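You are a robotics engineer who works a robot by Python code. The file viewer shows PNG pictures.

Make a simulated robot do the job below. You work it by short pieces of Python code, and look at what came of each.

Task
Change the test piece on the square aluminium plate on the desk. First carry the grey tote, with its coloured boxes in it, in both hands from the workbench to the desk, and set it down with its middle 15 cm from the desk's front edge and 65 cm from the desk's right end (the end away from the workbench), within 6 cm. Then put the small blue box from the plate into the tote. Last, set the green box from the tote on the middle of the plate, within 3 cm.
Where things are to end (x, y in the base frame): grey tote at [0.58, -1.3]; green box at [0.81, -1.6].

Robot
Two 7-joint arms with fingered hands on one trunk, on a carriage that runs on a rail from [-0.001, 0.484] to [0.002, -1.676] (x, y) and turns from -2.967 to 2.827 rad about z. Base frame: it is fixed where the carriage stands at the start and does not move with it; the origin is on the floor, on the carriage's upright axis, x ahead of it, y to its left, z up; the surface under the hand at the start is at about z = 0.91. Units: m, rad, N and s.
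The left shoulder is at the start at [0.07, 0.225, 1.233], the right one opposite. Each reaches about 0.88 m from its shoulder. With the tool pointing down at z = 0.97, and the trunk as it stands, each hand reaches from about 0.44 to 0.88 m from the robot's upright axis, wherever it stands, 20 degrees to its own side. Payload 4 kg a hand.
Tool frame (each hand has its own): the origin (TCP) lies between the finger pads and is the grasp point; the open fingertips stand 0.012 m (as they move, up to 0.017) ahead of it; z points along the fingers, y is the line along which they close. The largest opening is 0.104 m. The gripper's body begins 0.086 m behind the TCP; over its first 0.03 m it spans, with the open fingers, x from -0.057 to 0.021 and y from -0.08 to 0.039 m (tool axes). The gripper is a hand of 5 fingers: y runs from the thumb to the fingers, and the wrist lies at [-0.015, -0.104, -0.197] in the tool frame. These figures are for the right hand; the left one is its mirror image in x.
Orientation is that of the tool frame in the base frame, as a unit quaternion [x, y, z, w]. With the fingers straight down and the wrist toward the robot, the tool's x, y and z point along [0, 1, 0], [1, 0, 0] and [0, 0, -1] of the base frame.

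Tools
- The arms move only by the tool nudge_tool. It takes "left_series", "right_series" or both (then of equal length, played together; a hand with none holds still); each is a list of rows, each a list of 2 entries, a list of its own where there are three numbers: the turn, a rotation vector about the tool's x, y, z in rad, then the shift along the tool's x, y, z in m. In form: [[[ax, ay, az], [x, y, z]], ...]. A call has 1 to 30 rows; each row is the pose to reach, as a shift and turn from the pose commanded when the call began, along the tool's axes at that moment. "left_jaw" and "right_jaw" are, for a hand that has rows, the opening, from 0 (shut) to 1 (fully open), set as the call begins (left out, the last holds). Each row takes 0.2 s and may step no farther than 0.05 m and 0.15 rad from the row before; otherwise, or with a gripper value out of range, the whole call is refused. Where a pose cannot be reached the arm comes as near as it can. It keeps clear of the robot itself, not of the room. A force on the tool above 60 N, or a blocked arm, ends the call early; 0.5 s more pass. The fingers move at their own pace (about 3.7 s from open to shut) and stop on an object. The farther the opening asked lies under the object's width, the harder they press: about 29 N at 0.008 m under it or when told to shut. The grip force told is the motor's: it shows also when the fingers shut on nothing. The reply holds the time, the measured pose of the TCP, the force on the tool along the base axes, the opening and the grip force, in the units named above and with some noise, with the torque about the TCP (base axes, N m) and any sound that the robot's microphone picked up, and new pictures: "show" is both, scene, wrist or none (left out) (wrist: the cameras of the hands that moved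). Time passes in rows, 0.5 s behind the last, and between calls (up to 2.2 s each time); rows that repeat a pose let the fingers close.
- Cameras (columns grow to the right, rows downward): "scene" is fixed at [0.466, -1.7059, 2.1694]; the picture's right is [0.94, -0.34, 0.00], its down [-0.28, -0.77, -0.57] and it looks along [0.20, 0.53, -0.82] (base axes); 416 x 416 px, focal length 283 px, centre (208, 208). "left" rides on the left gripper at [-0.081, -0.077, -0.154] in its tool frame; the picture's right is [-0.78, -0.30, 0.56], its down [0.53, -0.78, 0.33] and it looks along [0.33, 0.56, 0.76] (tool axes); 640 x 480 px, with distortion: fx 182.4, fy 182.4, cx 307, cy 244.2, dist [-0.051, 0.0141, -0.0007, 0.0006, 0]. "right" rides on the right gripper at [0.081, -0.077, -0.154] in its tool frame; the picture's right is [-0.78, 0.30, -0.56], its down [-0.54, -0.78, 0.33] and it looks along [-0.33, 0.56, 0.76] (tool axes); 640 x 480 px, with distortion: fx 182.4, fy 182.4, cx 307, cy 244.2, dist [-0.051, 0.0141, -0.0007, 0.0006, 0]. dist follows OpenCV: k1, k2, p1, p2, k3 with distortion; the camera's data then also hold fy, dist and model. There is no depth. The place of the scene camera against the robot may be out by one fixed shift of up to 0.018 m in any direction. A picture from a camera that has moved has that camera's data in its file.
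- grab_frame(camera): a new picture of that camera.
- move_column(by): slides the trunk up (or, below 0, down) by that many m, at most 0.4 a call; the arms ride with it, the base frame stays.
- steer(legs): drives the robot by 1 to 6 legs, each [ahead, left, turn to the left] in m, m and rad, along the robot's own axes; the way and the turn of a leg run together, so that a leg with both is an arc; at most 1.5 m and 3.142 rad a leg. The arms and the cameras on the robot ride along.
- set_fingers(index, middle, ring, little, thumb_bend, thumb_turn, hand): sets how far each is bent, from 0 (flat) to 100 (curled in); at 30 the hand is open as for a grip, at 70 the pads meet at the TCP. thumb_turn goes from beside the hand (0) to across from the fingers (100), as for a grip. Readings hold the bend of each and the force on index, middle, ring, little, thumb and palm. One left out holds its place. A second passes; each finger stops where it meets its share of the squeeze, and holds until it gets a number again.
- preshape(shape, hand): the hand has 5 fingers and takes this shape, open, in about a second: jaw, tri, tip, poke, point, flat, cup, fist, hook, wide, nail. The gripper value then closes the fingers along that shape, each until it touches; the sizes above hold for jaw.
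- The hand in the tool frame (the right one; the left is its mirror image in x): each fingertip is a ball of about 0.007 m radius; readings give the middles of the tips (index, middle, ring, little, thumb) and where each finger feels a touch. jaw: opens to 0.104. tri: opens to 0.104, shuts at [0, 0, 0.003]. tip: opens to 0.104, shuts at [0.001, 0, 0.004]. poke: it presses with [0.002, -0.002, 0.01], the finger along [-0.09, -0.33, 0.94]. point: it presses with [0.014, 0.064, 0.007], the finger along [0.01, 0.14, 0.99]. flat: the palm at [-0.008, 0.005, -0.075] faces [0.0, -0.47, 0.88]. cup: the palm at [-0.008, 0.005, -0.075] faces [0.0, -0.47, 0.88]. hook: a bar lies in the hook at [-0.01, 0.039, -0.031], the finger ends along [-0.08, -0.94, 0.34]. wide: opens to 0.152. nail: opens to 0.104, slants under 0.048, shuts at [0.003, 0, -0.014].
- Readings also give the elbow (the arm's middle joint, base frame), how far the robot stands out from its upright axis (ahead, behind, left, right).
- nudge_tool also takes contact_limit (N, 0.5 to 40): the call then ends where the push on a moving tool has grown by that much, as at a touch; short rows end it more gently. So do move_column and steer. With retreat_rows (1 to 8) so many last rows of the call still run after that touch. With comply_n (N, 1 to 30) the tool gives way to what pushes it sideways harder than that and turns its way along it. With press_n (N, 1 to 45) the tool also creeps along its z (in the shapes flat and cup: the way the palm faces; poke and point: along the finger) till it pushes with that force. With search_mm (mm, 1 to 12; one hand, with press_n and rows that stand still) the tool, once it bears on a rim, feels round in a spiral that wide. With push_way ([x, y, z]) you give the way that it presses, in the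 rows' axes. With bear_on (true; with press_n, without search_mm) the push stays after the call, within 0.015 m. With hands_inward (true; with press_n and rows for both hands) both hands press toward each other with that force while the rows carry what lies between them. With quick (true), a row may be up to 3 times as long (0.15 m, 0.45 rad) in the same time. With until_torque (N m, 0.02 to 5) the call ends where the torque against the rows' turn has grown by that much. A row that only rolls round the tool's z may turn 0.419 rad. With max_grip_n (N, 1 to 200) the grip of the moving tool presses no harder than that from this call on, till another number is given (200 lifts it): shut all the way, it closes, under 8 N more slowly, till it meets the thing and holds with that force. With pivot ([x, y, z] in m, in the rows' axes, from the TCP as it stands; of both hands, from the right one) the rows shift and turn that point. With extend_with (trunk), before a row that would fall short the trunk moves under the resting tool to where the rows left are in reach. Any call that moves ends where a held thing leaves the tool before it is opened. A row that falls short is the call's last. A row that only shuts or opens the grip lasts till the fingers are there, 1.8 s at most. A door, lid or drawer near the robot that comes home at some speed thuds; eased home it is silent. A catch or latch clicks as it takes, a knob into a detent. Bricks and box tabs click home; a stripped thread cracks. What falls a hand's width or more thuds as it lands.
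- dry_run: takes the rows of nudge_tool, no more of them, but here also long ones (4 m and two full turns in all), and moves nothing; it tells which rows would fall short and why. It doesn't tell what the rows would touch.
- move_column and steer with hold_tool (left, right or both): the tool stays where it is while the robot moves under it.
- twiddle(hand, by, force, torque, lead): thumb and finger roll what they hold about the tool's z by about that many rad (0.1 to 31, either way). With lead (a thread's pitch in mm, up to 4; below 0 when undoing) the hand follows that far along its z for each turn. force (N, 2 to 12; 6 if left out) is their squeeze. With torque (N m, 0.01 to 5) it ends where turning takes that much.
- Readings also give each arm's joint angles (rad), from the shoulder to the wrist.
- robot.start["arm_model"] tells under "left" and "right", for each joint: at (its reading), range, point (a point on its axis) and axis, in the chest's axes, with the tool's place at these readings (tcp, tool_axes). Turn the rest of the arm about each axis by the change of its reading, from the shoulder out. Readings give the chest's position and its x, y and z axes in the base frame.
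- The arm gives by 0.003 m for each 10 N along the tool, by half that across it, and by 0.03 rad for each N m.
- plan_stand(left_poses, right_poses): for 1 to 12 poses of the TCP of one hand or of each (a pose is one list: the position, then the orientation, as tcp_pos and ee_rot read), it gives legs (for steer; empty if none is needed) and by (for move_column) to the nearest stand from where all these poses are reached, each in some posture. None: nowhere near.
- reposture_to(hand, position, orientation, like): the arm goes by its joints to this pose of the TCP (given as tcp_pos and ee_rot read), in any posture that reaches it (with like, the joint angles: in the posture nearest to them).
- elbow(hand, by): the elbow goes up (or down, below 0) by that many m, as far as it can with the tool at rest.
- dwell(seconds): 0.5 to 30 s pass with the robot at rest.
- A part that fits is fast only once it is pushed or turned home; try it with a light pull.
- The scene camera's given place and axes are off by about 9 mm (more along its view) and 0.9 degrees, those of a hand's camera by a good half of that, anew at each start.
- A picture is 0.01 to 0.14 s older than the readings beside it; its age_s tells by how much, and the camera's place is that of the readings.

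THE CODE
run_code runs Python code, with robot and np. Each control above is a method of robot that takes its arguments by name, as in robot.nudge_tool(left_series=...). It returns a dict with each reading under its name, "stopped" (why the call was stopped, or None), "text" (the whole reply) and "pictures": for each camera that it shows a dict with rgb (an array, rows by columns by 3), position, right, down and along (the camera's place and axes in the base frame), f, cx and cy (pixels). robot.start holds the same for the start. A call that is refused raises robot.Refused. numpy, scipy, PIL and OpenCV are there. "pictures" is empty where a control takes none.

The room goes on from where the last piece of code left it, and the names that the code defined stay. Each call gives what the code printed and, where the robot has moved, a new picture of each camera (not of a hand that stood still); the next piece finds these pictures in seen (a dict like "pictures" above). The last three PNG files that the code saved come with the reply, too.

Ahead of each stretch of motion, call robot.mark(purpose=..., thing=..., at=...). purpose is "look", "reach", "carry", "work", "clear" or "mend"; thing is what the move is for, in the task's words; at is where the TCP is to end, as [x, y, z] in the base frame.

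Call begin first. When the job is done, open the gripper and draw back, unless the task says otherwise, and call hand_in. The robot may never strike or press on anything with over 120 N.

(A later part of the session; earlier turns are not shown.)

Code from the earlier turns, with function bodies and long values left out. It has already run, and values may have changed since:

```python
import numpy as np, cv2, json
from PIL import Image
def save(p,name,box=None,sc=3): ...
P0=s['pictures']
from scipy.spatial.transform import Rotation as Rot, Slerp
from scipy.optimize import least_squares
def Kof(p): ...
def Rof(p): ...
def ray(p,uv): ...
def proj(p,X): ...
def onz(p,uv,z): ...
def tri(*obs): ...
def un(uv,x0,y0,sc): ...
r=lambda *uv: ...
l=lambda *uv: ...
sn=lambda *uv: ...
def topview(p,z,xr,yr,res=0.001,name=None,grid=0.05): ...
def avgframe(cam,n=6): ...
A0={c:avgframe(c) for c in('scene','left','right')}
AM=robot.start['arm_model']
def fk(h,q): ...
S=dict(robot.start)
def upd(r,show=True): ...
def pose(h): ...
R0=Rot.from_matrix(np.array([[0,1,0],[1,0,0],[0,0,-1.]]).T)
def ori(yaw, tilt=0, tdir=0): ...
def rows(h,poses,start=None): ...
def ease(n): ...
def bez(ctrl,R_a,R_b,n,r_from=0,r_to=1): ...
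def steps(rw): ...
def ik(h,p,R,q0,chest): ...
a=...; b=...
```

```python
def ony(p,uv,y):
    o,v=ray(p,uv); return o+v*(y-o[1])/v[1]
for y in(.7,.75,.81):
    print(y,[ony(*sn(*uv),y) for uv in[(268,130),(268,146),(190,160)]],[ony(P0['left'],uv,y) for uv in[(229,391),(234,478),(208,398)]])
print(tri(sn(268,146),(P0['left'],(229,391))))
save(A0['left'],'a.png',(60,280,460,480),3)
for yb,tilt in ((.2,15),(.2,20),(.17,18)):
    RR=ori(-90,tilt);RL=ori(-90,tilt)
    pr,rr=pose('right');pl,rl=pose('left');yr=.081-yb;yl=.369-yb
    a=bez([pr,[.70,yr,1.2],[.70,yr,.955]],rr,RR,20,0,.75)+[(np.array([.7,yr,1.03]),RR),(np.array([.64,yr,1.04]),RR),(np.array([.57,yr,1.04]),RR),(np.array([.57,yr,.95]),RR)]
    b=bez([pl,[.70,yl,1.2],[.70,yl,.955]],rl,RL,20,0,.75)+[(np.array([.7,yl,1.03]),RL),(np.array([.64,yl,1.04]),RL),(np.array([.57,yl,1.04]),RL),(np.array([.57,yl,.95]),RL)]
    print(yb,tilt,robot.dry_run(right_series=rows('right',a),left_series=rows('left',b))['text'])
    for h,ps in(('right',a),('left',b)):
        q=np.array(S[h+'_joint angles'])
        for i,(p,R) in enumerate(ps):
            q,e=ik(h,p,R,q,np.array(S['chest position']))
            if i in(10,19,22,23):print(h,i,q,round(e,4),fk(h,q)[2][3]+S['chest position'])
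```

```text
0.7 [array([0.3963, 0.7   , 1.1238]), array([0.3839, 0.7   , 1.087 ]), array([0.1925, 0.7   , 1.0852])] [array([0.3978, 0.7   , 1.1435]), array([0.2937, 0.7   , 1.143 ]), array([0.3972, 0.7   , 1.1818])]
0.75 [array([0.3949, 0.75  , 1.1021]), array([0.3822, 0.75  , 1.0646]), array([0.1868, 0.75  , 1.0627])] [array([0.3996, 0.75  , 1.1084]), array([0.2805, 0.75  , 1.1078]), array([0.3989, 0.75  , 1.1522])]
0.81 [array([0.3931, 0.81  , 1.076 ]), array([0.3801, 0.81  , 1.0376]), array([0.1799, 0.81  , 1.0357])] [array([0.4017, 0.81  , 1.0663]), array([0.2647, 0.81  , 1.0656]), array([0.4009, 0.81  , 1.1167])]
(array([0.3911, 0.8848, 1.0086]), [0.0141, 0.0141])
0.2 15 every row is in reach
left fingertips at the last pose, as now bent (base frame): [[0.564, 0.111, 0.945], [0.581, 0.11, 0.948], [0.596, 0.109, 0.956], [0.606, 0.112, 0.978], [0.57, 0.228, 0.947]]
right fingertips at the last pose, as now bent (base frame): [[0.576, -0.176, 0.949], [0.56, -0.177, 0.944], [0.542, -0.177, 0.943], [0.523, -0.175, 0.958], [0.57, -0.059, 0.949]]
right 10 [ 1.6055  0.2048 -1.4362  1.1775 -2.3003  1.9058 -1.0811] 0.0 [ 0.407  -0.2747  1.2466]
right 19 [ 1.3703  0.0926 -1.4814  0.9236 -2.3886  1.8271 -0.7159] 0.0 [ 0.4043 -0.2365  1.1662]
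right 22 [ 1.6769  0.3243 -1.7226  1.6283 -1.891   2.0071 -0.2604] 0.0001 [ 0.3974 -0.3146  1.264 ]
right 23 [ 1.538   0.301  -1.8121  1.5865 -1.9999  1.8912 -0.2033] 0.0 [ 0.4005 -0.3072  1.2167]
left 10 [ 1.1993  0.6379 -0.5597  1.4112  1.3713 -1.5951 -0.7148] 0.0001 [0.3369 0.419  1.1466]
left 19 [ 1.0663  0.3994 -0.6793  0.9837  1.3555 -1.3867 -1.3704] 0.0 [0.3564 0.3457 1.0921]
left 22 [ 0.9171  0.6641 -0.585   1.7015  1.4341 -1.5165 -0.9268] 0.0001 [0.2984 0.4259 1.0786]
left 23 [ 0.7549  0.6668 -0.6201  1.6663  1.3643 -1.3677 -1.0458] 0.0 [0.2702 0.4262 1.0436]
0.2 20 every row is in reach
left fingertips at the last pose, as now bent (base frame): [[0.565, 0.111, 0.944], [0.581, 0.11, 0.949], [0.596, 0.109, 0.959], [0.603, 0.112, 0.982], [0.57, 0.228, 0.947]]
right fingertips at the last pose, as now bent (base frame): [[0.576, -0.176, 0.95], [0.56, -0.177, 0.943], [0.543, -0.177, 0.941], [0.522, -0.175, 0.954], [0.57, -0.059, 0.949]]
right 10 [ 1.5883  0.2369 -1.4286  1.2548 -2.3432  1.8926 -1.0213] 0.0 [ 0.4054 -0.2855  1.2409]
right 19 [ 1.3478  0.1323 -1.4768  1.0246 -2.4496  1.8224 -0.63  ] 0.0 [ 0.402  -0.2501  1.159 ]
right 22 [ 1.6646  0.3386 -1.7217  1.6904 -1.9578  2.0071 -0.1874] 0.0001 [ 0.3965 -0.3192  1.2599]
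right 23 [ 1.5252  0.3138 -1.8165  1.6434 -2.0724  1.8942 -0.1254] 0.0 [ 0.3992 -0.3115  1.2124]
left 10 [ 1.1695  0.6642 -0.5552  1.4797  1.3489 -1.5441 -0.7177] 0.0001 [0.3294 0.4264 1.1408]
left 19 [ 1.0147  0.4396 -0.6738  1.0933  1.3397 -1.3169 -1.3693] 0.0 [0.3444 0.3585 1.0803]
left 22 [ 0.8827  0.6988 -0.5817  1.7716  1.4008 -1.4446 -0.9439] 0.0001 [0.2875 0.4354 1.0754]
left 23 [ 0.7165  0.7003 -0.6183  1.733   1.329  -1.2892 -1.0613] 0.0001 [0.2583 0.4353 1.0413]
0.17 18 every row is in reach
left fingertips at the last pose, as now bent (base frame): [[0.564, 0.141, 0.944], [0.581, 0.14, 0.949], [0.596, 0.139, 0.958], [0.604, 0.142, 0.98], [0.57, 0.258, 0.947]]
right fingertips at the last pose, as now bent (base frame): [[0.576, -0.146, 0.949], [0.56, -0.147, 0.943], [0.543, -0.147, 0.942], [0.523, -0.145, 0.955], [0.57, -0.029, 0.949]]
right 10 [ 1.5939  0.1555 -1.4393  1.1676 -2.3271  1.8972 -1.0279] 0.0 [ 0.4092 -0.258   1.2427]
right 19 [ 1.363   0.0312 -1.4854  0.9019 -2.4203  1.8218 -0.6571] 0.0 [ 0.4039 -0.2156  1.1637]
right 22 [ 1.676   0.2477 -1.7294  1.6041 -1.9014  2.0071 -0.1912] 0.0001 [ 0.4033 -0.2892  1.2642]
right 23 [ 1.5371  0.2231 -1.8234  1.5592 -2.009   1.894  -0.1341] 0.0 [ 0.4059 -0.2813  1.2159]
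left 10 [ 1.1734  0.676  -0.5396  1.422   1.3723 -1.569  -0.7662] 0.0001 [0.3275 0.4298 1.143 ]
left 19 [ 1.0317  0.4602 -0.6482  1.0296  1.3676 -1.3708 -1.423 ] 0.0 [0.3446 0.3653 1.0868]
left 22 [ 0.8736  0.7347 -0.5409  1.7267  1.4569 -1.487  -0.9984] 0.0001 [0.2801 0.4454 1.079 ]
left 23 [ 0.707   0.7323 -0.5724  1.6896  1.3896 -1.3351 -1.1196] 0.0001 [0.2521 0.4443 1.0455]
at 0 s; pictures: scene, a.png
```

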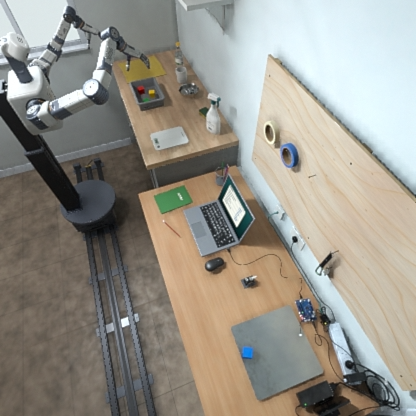

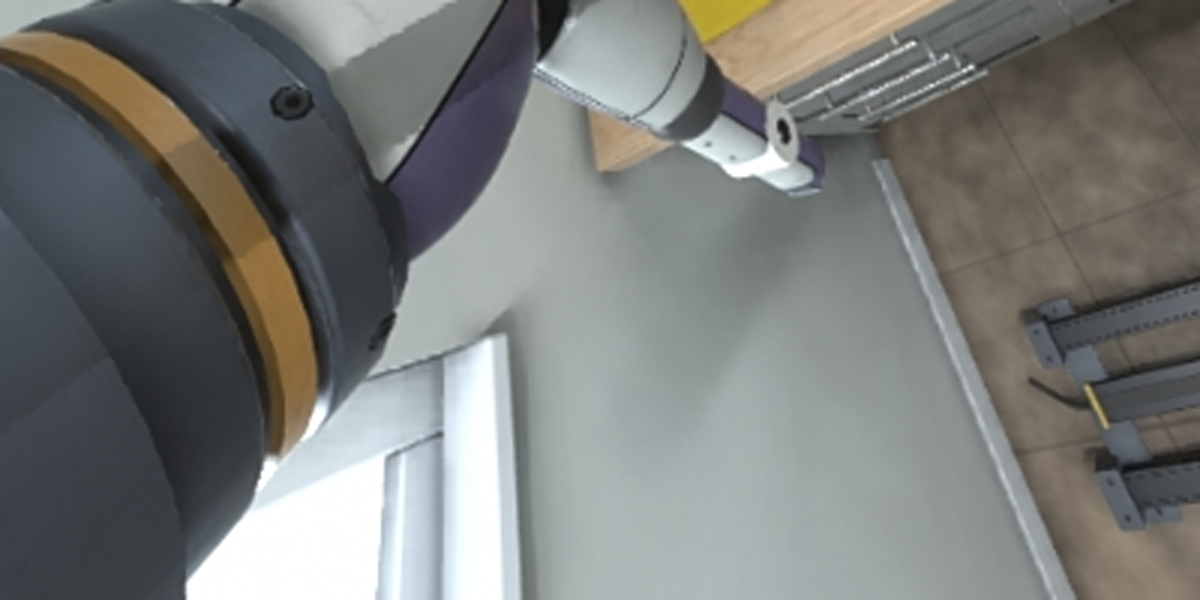

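```python
RR=ori(-90,15);RL=ori(-90,10)
pr,rr=pose('right');pl,rl=pose('left')
a=bez([pr,[.68,-.118,1.2],[.70,-.118,1.06]],rr,RR,17)
b=bez([pl,[.66,.19,1.2],[.70,.168,1.06]],rl,RL,17)
ra,rb=rows('right',a),rows('left',b);print(steps(ra),steps(rb))
d=robot.dry_run(right_series=ra,left_series=rb);print(d['text'])
if 'every row' in d['text']:
    robot.mark(purpose='reach',thing='grey tote',at=[.70,.084,.952])
    upd(robot.nudge_tool(right_series=ra,left_series=rb,right_jaw=.43,left_jaw=.43))
    if S['stopped'] is None and S['left_elbow'][1]<.46:
        upd(robot.steer(legs=[[0,.2,0]]))
```

```text
(np.float64(0.021102143897754798), 0.1329605140438872) (np.float64(0.03493747715284211), 0.1321699760863716)
every row is in reach
left fingertips at the last pose, as now bent (base frame): [[0.694, 0.11, 1.055], [0.711, 0.109, 1.057], [0.727, 0.108, 1.064], [0.739, 0.111, 1.085], [0.7, 0.227, 1.057]]
right fingertips at the last pose, as now bent (base frame): [[0.706, -0.175, 1.059], [0.69, -0.176, 1.054], [0.672, -0.176, 1.053], [0.653, -0.174, 1.068], [0.7, -0.058, 1.059]]
t: 4.0
left_tcp_pos: [0.6999, 0.168, 1.0584]
left_ee_rot: [0.996, -0.002, 0.086, -0.002]
left_wrist_force: [0.5, 0.5, -0.1]
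left_moment: [0.01, 0.02, 0.01]
left_gripper_width: 0.0451
left_finger_force: 0.1
left_shape: jaw
left_bend: [53.0, 53.0, 53.0, 53.0, 52.0, 100.0]
left_finger forces: [0.1, 0.0, 0.0, 0.1, 0.1, 0.1]
left_fingertips: [[-0.0067, 0.0294, 0.0041], [0.0112, 0.0296, 0.0046], [0.0271, 0.0297, 0.0003], [0.0423, 0.0316, -0.0121], [-0.0005, -0.0303, 0.0042]]
left_joint angles: [1.286, 0.37, -0.709, 0.887, 1.421, -1.576, -1.262]
left_elbow: [0.3846, 0.3393, 1.1549]
right_tcp_pos: [0.6999, -0.1168, 1.0611]
right_ee_rot: [0.991, 0.001, 0.132, -0.001]
right_wrist_force: [-0.8, -0.7, -0.6]
right_moment: [0.01, 0.05, -0.01]
right_gripper_width: 0.0439
right_finger_force: 0.0
right_shape: jaw
right_bend: [53.0, 53.0, 53.0, 53.0, 53.0, 100.0]
right_finger forces: [0.0, 0.0, 0.0, 0.1, 0.0, 0.1]
right_fingertips: [[0.0063, 0.029, 0.004], [-0.0108, 0.0304, 0.0038], [-0.027, 0.0301, -0.0006], [-0.0412, 0.0323, -0.0118], [-0.0002, -0.0302, 0.0029]]
right_joint angles: [1.628, 0.11, -1.635, 0.974, -2.108, 1.883, -0.717]
right_elbow: [0.4096, -0.2404, 1.2494]
left joints allow a turn about the tool's z of: [0.524, -2.967]
right joints allow a turn about the tool's z of: [0.524, -2.269]
trunk travel left (down, up): [-0.728, 0.212]
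robot x, y, heading: [-0.0006, -0.0022, 0.006]
stands out: [0.749, 0.228, 0.704, 1.896]
chest position: [0.0004, -0.0, 1.2318]
chest axes: [[1.0, 0.0, 0.0], [0.0, 1.0, 0.0001], [0.0, -0.0001, 1.0]]
t: 6.0
left_tcp_pos: [0.7004, 0.3672, 1.0582]
left_ee_rot: [0.996, -0.001, 0.086, -0.001]
left_wrist_force: [0.0, -0.1, 0.3]
left_moment: [0.0, 0.0, 0.0]
left_gripper_width: 0.0451
left_finger_force: 0.1
left_shape: jaw
left_bend: [53.0, 53.0, 53.0, 53.0, 52.0, 100.0]
left_finger forces: [0.0, 0.0, 0.0, 0.0, 0.0, 0.1]
left_fingertips: [[-0.0067, 0.0294, 0.0041], [0.0112, 0.0296, 0.0046], [0.0271, 0.0297, 0.0003], [0.0423, 0.0316, -0.0121], [-0.0005, -0.0303, 0.0042]]
left_joint angles: [1.285, 0.372, -0.709, 0.892, 1.421, -1.576, -1.258]
left_elbow: [0.3834, 0.5356, 1.1565]
right_tcp_pos: [0.6988, 0.0835, 1.0613]
right_ee_rot: [0.991, 0.003, 0.132, 0.0]
right_wrist_force: [1.4, 0.8, 0.8]
right_moment: [-0.03, -0.03, 0.0]
right_gripper_width: 0.0439
right_finger_force: 0.0
right_shape: jaw
right_bend: [53.0, 53.0, 53.0, 53.0, 53.0, 100.0]
right_finger forces: [0.0, 0.1, 0.0, 0.0, 0.1, 0.0]
right_fingertips: [[0.0063, 0.029, 0.004], [-0.0108, 0.0304, 0.0038], [-0.027, 0.0301, -0.0006], [-0.0412, 0.0323, -0.0118], [-0.0002, -0.0302, 0.0029]]
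right_joint angles: [1.628, 0.11, -1.635, 0.976, -2.108, 1.883, -0.719]
right_elbow: [0.412, -0.0462, 1.2514]
trunk travel left (down, up): [-0.728, 0.212]
robot x, y, heading: [0.001, 0.1983, 0.001]
stands out: [0.748, 0.228, 0.506, 2.094]
chest position: [0.0003, 0.1998, 1.2333]
chest axes: [[1.0, 0.0004, 0.0], [-0.0004, 1.0, -0.0013], [0.0, 0.0013, 1.0]]
at 6 s; pictures: scene, right, left
```

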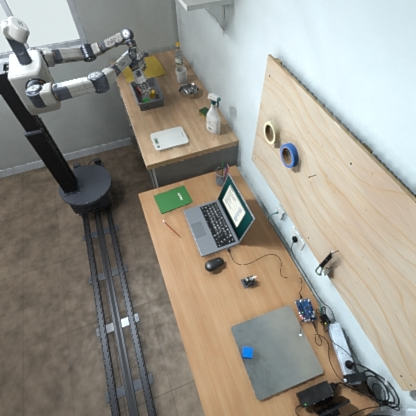

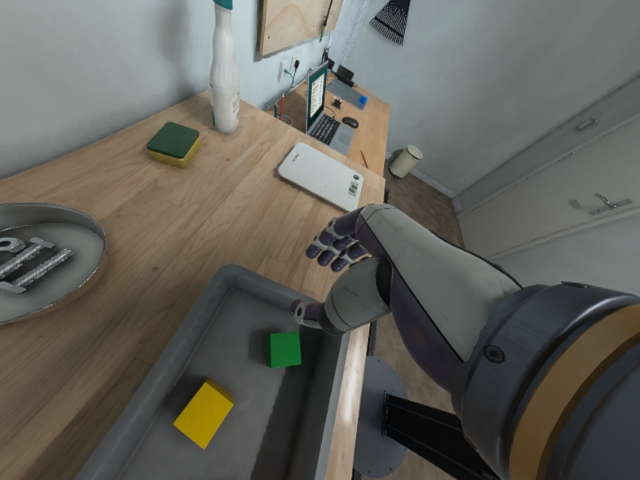

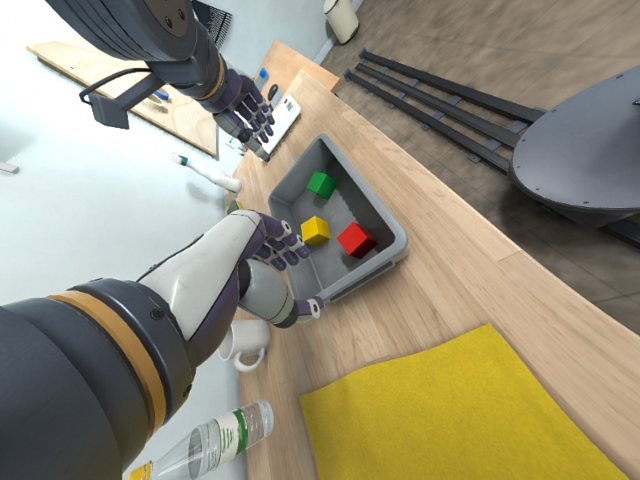

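```python
A1={c:avgframe(c) for c in('left','right')}
save(A1['left'],'a.png',(255,120,425,330),6)
a=topview(A1['right'],.975,(.55,.85),(0.02,.43),res=.0005);b=topview(A1['left'],.975,(.55,.85),(0.02,.43),res=.0005)
Image.fromarray(np.vstack([a,b])).save('b.png')
save(A1['left'],'c.png',(310,230,420,320),11)
print(A1['left']['position'],A1['right']['position'])
```

```text
[0.5926 0.4436 1.1962] [0.7387 0.1597 1.2299]
at 6 s; pictures: a.png, b.png, c.png
```

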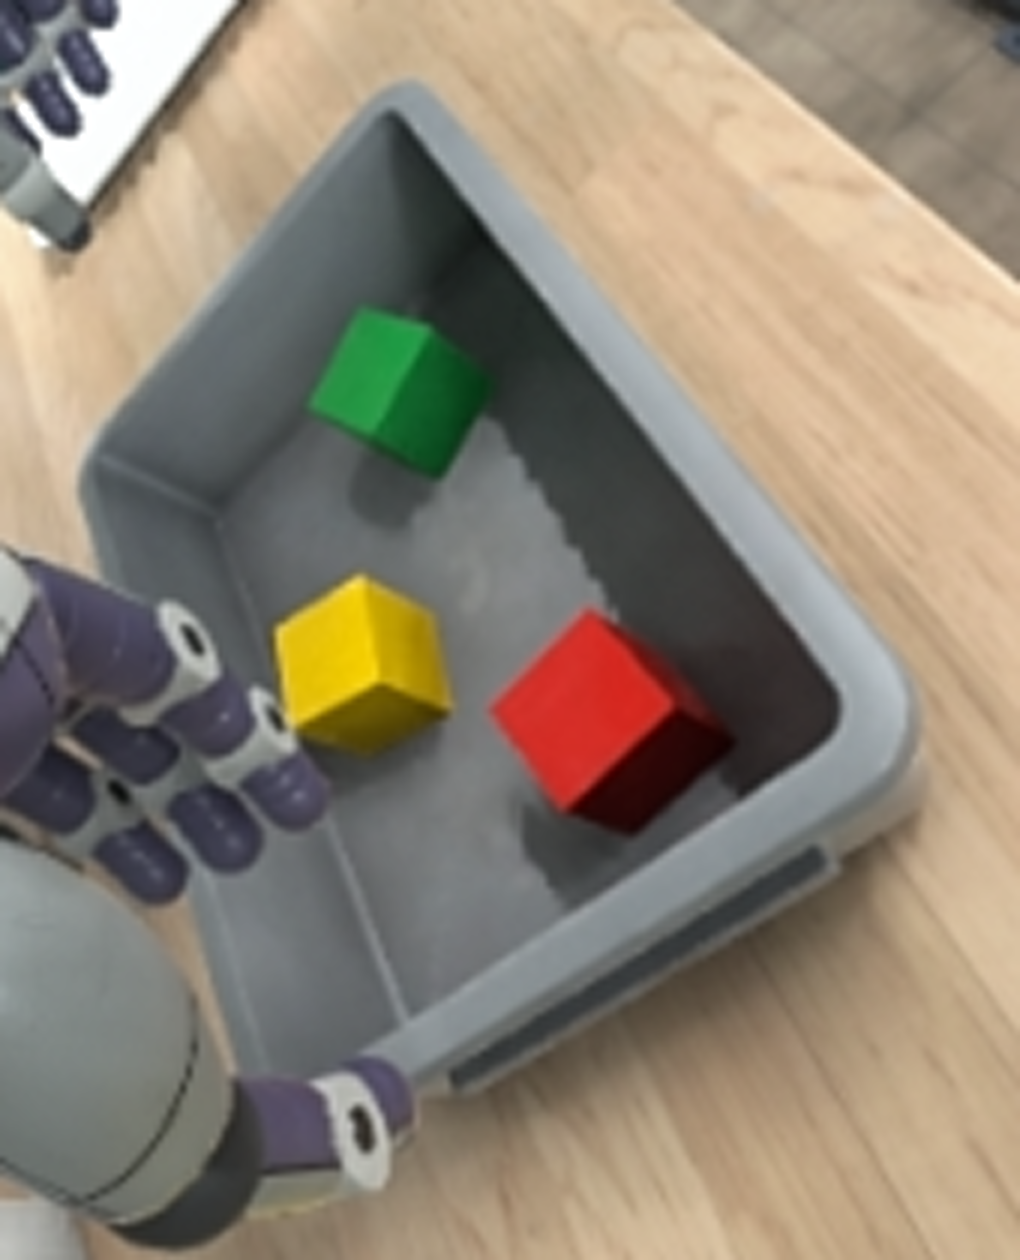

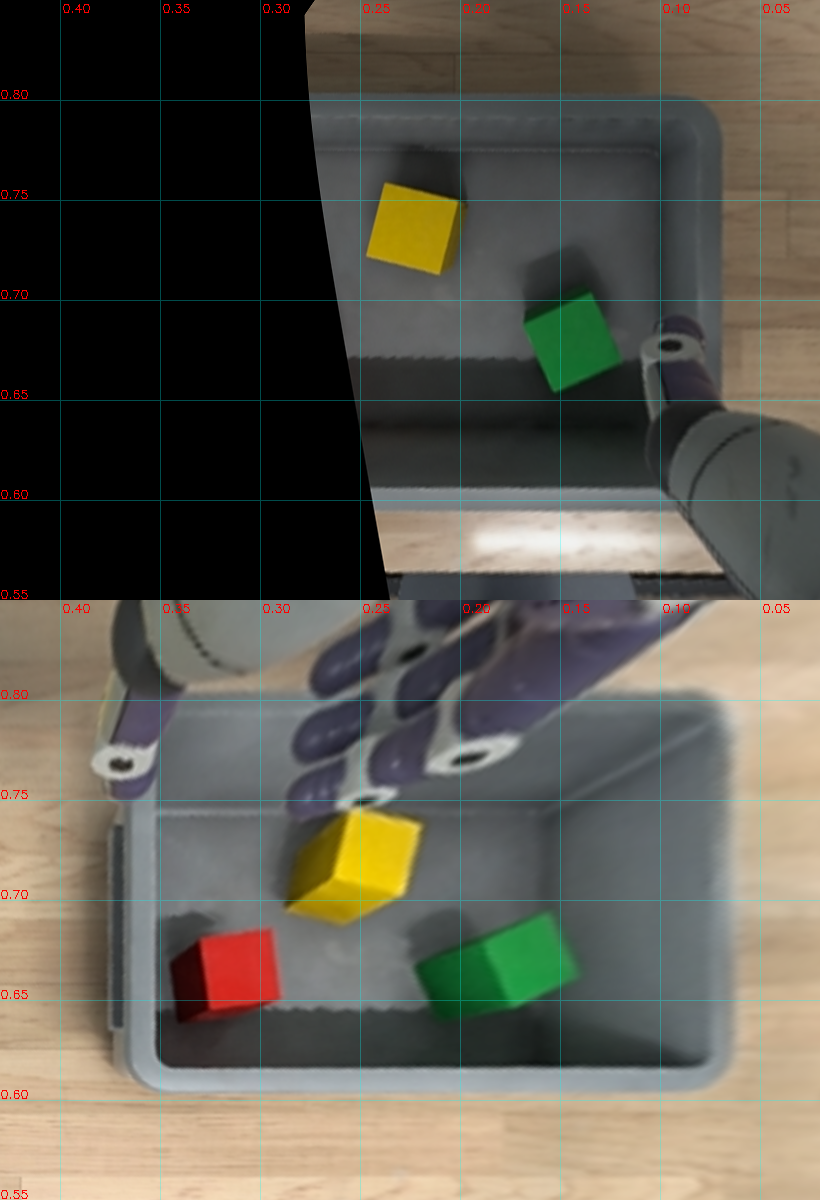

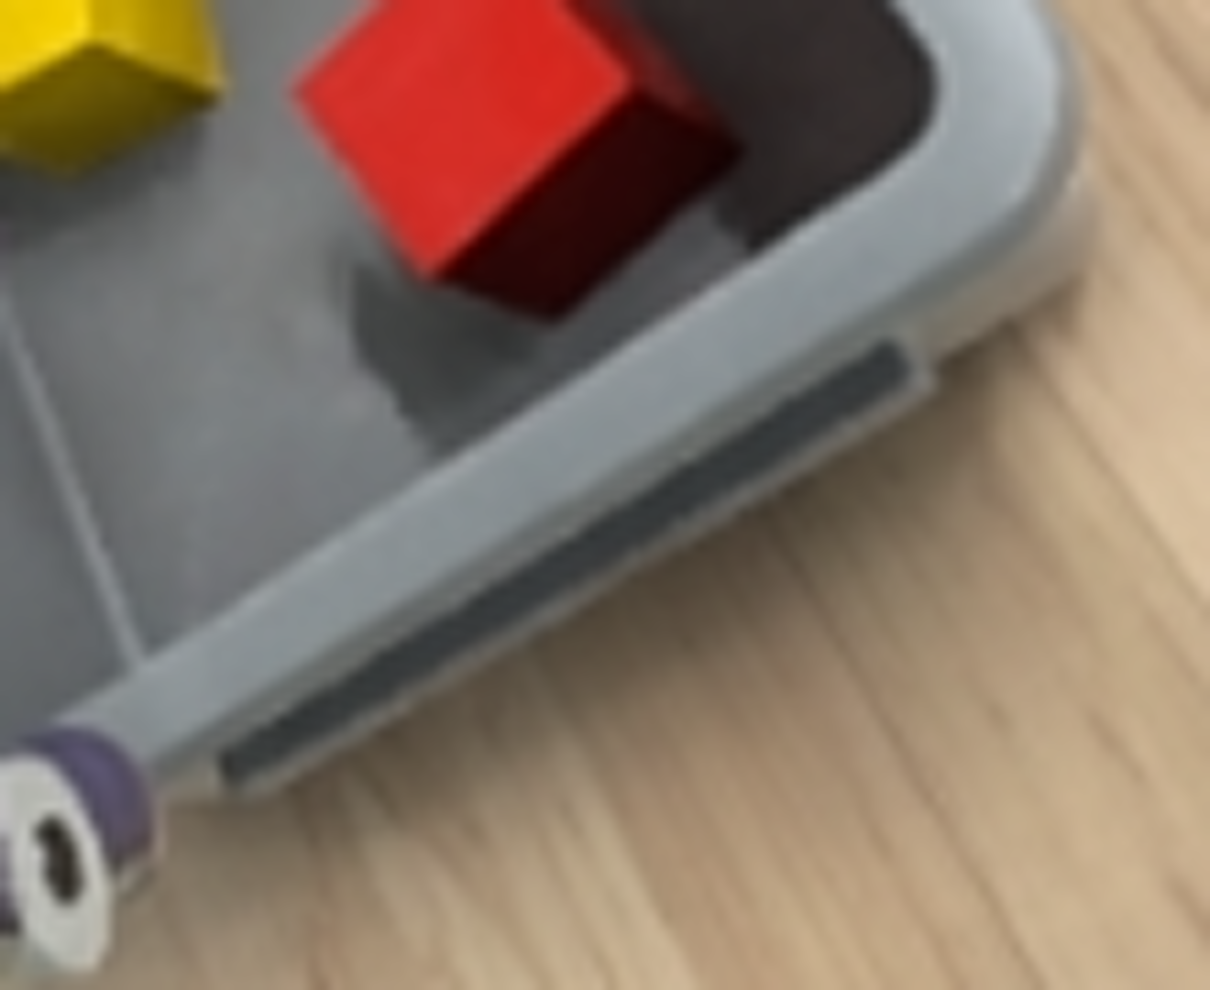

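```python
save(A1['right'],'a.png',(140,220,380,460),5)
save(A1['right'],'b.png',(260,50,400,220),7)
save(A1['left'],'c.png',(200,30,350,180),7)
```

```text
at 6 s; pictures: a.png, b.png, c.png
```

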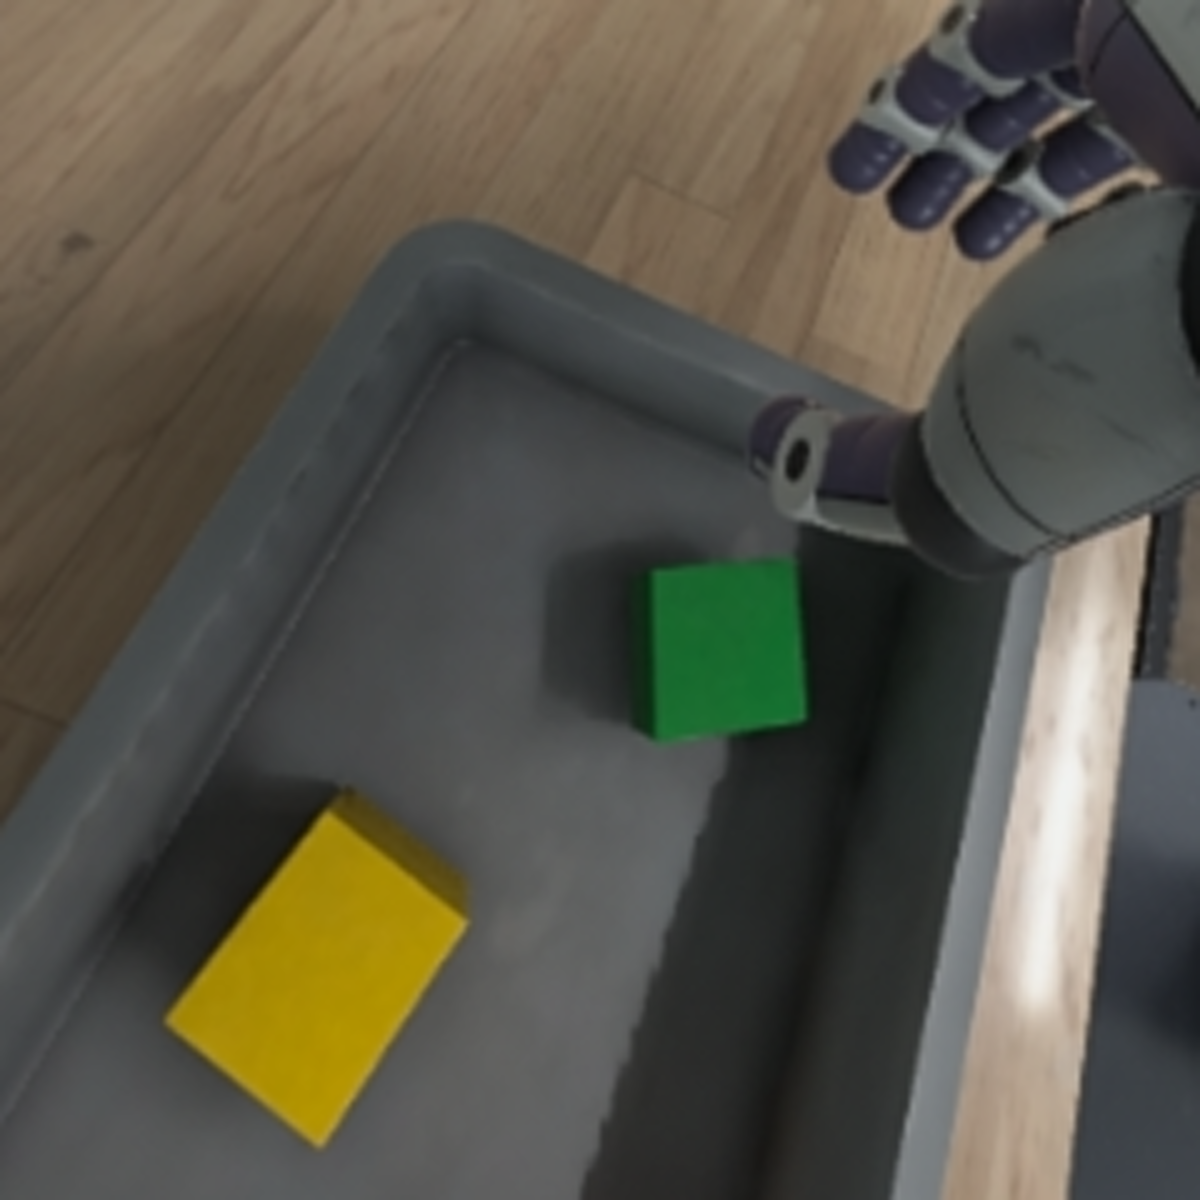

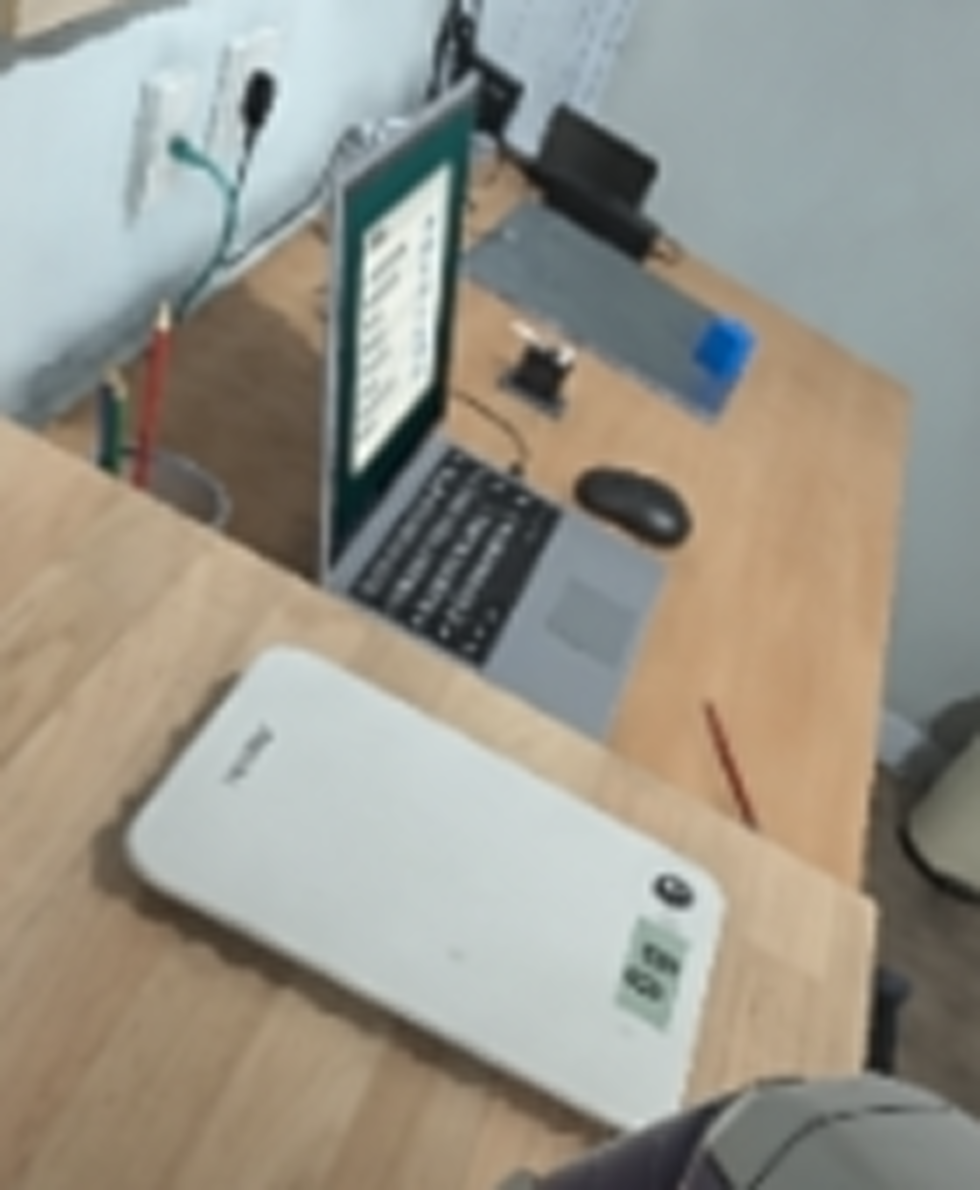

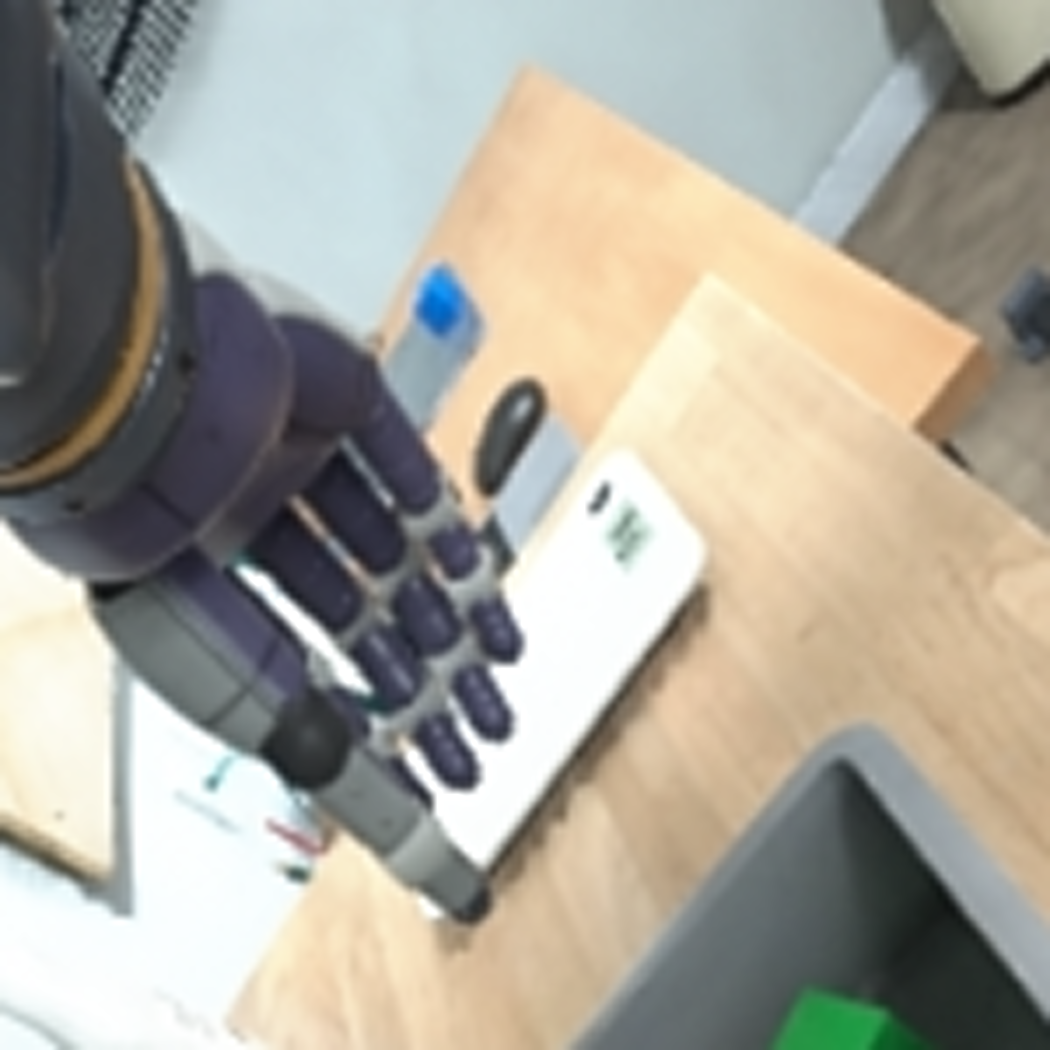

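```python
def mk(cam,p,x0,y0,sc): return lambda *uv:(cam,p,un(uv,x0,y0,sc))
r0=mk('right',A0['right'],0,100,4);r0r=mk('right',A0['right'],0,0,1);l0=mk('left',A0['left'],300,80,5);l0r=mk('left',A0['left'],0,0,1);s0=mk('scene',A0['scene'],0,0,3)
r1=mk('right',A1['right'],140,220,5);r1b=mk('right',A1['right'],260,50,7);l1=mk('left',A1['left'],255,120,6);l1c=mk('left',A1['left'],200,30,7);l1r=mk('left',A1['left'],0,0,1)
OBS={'g1':[r0(732,601),l0(675,383),l1(308,410),r1(651,570)],'g2':[r0(650,591),l0(625,453),l1(371,438),r1(656,742)],
'g3':[r0(629,665),l0(709,468),l1(428,323),r1(807,721)],'g4':[r0(717,672),l0(761,397),l1(362,306),r1(796,559)],
'y1':[r1(165,1021),r0(616,422),l0(414,461)],'y2':[r1(329,810),r0(668,473),l0(488,425),l1(274,627)],
'y3':[r1(468,922),r0(598,513),l0(513,478),l1(360,574)],'y4':[r1(321,1148),r0(543,460),l0(439,511),l1(378,678)],
'r1':[r0(326,416),l0(351,631),l1(562,812)],'r2':[r0(430,458),l0(408,582),l1(490,712)],'r3':[r0(366,519),l0(460,624),l1(592,608)],'r4':[r0(253,481),l0(399,673),l1(673,705)],
'speck':[r0(927,437),l0(502,252),r1(76,242)],'floorFR':[r1(463,341),l1(216,513),l0(655,304)],
'bench':[r1b(877,905),l1c(708,272),s0(441,500),r0r(334,401)],'deskNL':[l1c(980,340),s0(416,581),r0r(306,423)],
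'btn':[r1b(674,890),l1c(600,497),s0(476,440),r0r(320,352)],'blue':[r1b(724,347),l1c(441,299),s0(742,1058)],
'cl1':[r0(423,65),l0(38,585),s0(499,221),l1r(299,397)],'cl2':[l1r(490,323),l0r(344,264),s0(383,250)],
'lap':[r1b(668,567),s0(607,768)],'lap2':[r1b(478,75),s0(765,655)],'lap3':[r1b(333,180),s0(688,522)],'pen':[r1b(707,700),s0(543,712)]}
def tip(h,i): p,R=pose(h);return p+R.apply(S[h+'_fingertips'][i])
KN=[(tip('right',0),r1(858,162)),(tip('right',1),r1(917,201)),(tip('right',2),r1(982,234)),(tip('left',0),l1(296,800)),(tip('left',1),l1(228,838)),(tip('left',2),l1(155,872)),
(tip('right',1),l1c(461,772)),(tip('right',2),l1c(495,723)),(tip('right',3),l1c(504,644)),(tip('right',4),l1c(472,905))]
def cor(p,d):
    R=Rof(p);q=dict(p);q['position']=p['position']+R@d[:3];R=R@Rot.from_rotvec(d[3:]).as_matrix();q['right'],q['down'],q['along']=R.T;return q
def BA():
    names=list(OBS);cams=['left','right','scene']
    x0=np.r_[np.zeros(18),np.concatenate([tri(*[(p,uv) for c,p,uv in OBS[n]])[0] for n in names])]
    def f(x):
        D={c:x[6*i:6*i+6] for i,c in enumerate(cams)};X=x[18:].reshape(-1,3);res=[]
        for n,Xi in zip(names,X):
            for c,p,uv in OBS[n]:res+=list((proj(cor(p,D[c]),Xi)[0]-uv)/.5)
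        for Xi,(c,p,uv) in KN:res+=list((proj(cor(p,D[c]),Xi)[0]-uv)/1.)
        for c in cams:
            k=2 if c=='scene' else 1;res+=list(D[c][:3]/.004/k)+list(D[c][3:]/.007/k)
        return np.array(res)
    s=least_squares(f,x0,loss='soft_l1');print('rms',np.sqrt(np.mean(s.fun**2)))
    return {c:s.x[6*i:6*i+6] for i,c in enumerate(cams)},dict(zip(names,s.x[18:].reshape(-1,3)))
D,X=BA();print(D)
for k,v in X.items():print(k,v)
C=lambda o:(cor(o[1],D[o[0]]),o[2])
print('rim FR',tri(C(r0(890,523)),C(l0(655,206)),C(r1(455,268)),C(l1(98,462))),'NR',tri(C(r0(702,770)),C(l0(925,368)),C(l1(393,108))),'NL',tri(C(l0(347,738)),C(l1(839,712))))
ims=[topview(cor(A[c],D[c]),.975,(.57,.83),(0.04,.41),res=.0006) for A in(A0,A1) for c in('left','right')]
Image.fromarray(np.vstack([np.hstack(ims[:2]),np.hstack(ims[2:])])).save('a.png')
```

```text
rms 0.5748944925293745
{'left': array([ 0.0012,  0.0008, -0.0082, -0.0012,  0.0028, -0.0046]), 'right': array([ 0.0006,  0.0028,  0.0037,  0.0072, -0.0058, -0.0025]), 'scene': array([ 0.0003, -0.006 ,  0.0014,  0.0034, -0.0051,  0.014 ])}
g1 [0.7016 0.1317 0.9548]
g2 [0.6845 0.1679 0.9548]
g3 [0.6478 0.1511 0.9563]
g4 [0.6645 0.1149 0.9557]
y1 [0.7586 0.2416 0.9553]
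y2 [0.7486 0.2025 0.956 ]
y3 [0.7098 0.2124 0.9553]
y4 [0.7195 0.2507 0.9562]
r1 [0.6858 0.324  0.9557]
r2 [0.6921 0.2846 0.9539]
r3 [0.6521 0.2791 0.9544]
r4 [0.6464 0.3177 0.9556]
speck [0.8961 0.1084 0.9131]
floorFR [0.7799 0.0885 0.9196]
bench [ 0.5262 -0.4437  0.9103]
deskNL [ 0.4276 -0.492   0.7426]
btn [ 0.6348 -0.3312  0.9317]
blue [ 0.6827 -1.5748  0.7757]
cl1 [0.9157 0.4847 0.9151]
cl2 [0.5922 0.4693 0.9197]
lap [ 0.6574 -1.0563  0.7581]
lap2 [ 0.9453 -1.055   0.9719]
lap3 [ 0.946  -0.7316  0.9689]
pen [ 0.5865 -0.8993  0.7492]
rim FR (array([0.7835, 0.0861, 0.98  ]), [0.0015, 0.0025, 0.0009, 0.0013]) NR (array([0.6139, 0.0875, 0.9822]), [0.0002, 0.0015, 0.0016]) NL (array([0.6135, 0.3559, 0.9843]), [0.0005, 0.0005])
at 6 s; pictures: a.png
```

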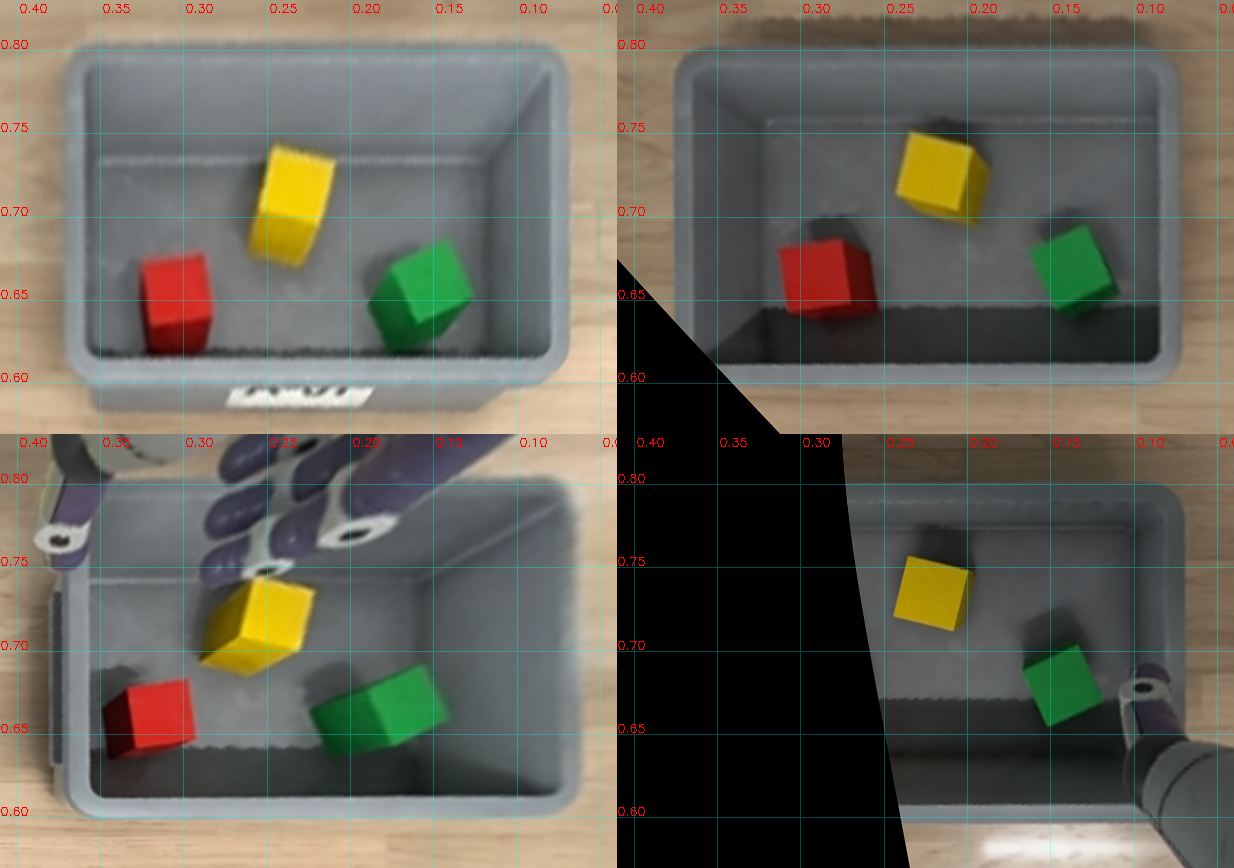

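```python
def brief(r):
    upd(r,False);print('t',r.get('t'),'stopped',r['stopped'])
    for h in('left','right'):
        print(' ',h,*[(k,S.get(h+'_'+k)) for k in('tcp_pos','ee_rot','wrist_force','moment','gripper_width','finger_force','finger forces')])
    for ln in r['text'].split('\n'):
        if not ln.startswith(('left_','right_','t:','chest a','stands')): print('  |',ln)
    return r
pr,rr=pose('right');pl,rl=pose('left')
a=bez([pr,[.702,.081,.957]],rr,RR,7);b=bez([pl,[.695,.362,1.02],[.695,.362,.956]],rl,RL,7)
robot.mark(purpose='reach',thing='grey tote',at=[.702,.081,.957])
brief(robot.nudge_tool(right_series=rows('right',a),left_series=rows('left',b)))
Z=[[[0,0,0],[0,0,0]]]
if S['stopped'] is None and max(np.linalg.norm(S['left_wrist_force']),np.linalg.norm(S['right_wrist_force']))<4:
    upd(robot.nudge_tool(right_series=Z,left_series=Z,right_jaw=0,left_jaw=0))
```

```text
t 7.8 stopped None
  left ('tcp_pos', [0.6948, 0.3611, 0.9557]) ('ee_rot', [0.996, -0.002, 0.086, -0.002]) ('wrist_force', [-0.9, 0.7, -0.7]) ('moment', [0.01, 0.0, 0.01]) ('gripper_width', 0.0451) ('finger_force', 0.0) ('finger forces', [0.0, 0.0, 0.0, 0.1, 0.0, 0.1])
  right ('tcp_pos', [0.7016, 0.0785, 0.9564]) ('ee_rot', [0.991, 0.002, 0.132, -0.001]) ('wrist_force', [0.5, 0.4, 0.5]) ('moment', [0.01, 0.0, 0.03]) ('gripper_width', 0.0439) ('finger_force', 0.0) ('finger forces', [0.0, 0.0, 0.1, 0.0, 0.1, 0.0])
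  | left joints allow a turn about the tool's z of: [0.524, -2.793]
  | right joints allow a turn about the tool's z of: [0.524, -2.269]
  | trunk travel left (down, up): [-0.728, 0.212]
  | robot x, y, heading: [0.001, 0.1985, 0.001]
  | chest position: [-0.0008, 0.1983, 1.2321]
t: 10.3
left_tcp_pos: [0.6951, 0.3601, 0.9559]
left_ee_rot: [0.996, -0.005, 0.089, 0.007]
left_wrist_force: [0.3, -1.9, 0.1]
left_mean force: [0.04, -0.86, 0.27]
left_moment: [-0.52, -0.13, -0.4]
left_gripper_width: 0.0034
left_finger_force: 28.8
left_shape: jaw
left_bend: [70.0, 70.0, 70.0, 71.0, 67.0, 100.0]
left_finger forces: [17.1, 8.0, 3.9, 5.0, 31.7, 0.0]
left_fingertips: [[-0.0072, 0.0054, 0.0048], [0.0102, 0.007, 0.0034], [0.0268, 0.0076, -0.0001], [0.0431, 0.005, -0.011], [-0.0007, -0.0091, 0.0016]]
left_touch: [[-0.0069, 0.0023, 0.0048], [0.0096, 0.002, 0.003], [0.028, 0.0011, 0.0001], [0.043, 0.0011, -0.0109], [-0.0013, -0.0108, -0.013]]
left_joint angles: [1.11, 0.367, -0.703, 0.895, 1.395, -1.443, -1.365]
left_elbow: [0.3653, 0.5319, 1.1026]
right_tcp_pos: [0.7016, 0.0794, 0.9555]
right_ee_rot: [0.991, 0.003, 0.132, -0.006]
right_wrist_force: [-0.3, 1.8, -0.1]
right_mean force: [-0.08, 0.76, 0.12]
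right_moment: [0.31, -0.05, 0.33]
right_gripper_width: 0.0001
right_finger_force: 28.7
right_shape: jaw
right_bend: [71.0, 72.0, 71.0, 71.0, 68.0, 100.0]
right_finger forces: [15.8, 4.1, 4.2, 5.2, 30.1, 0.0]
right_fingertips: [[0.0072, 0.0044, 0.0031], [-0.0101, 0.002, 0.001], [-0.0281, 0.0015, 0.0002], [-0.042, 0.0047, -0.0116], [0.0005, -0.0107, 0.0038]]
right_touch: [[0.0092, 0.0074, -0.0086], [-0.01, -0.0033, 0.001], [-0.0264, -0.0029, 0.0], [-0.0453, 0.0084, -0.0251], [0.0005, -0.0061, 0.0035]]
right_joint angles: [1.475, 0.093, -1.7, 0.92, -2.161, 1.731, -0.653]
right_elbow: [0.4065, -0.0388, 1.1971]
left joints allow a turn about the tool's z of: [0.524, -2.793]
right joints allow a turn about the tool's z of: [0.524, -2.269]
trunk travel left (down, up): [-0.728, 0.212]
robot x, y, heading: [0.001, 0.1986, 0.001]
stands out: [0.747, 0.228, 0.506, 2.094]
chest position: [-0.0006, 0.1985, 1.2321]
chest axes: [[1.0, 0.0001, -0.0002], [-0.0001, 1.0, -0.0001], [0.0002, 0.0001, 1.0]]
at 10 s; pictures: scene, right, left
```

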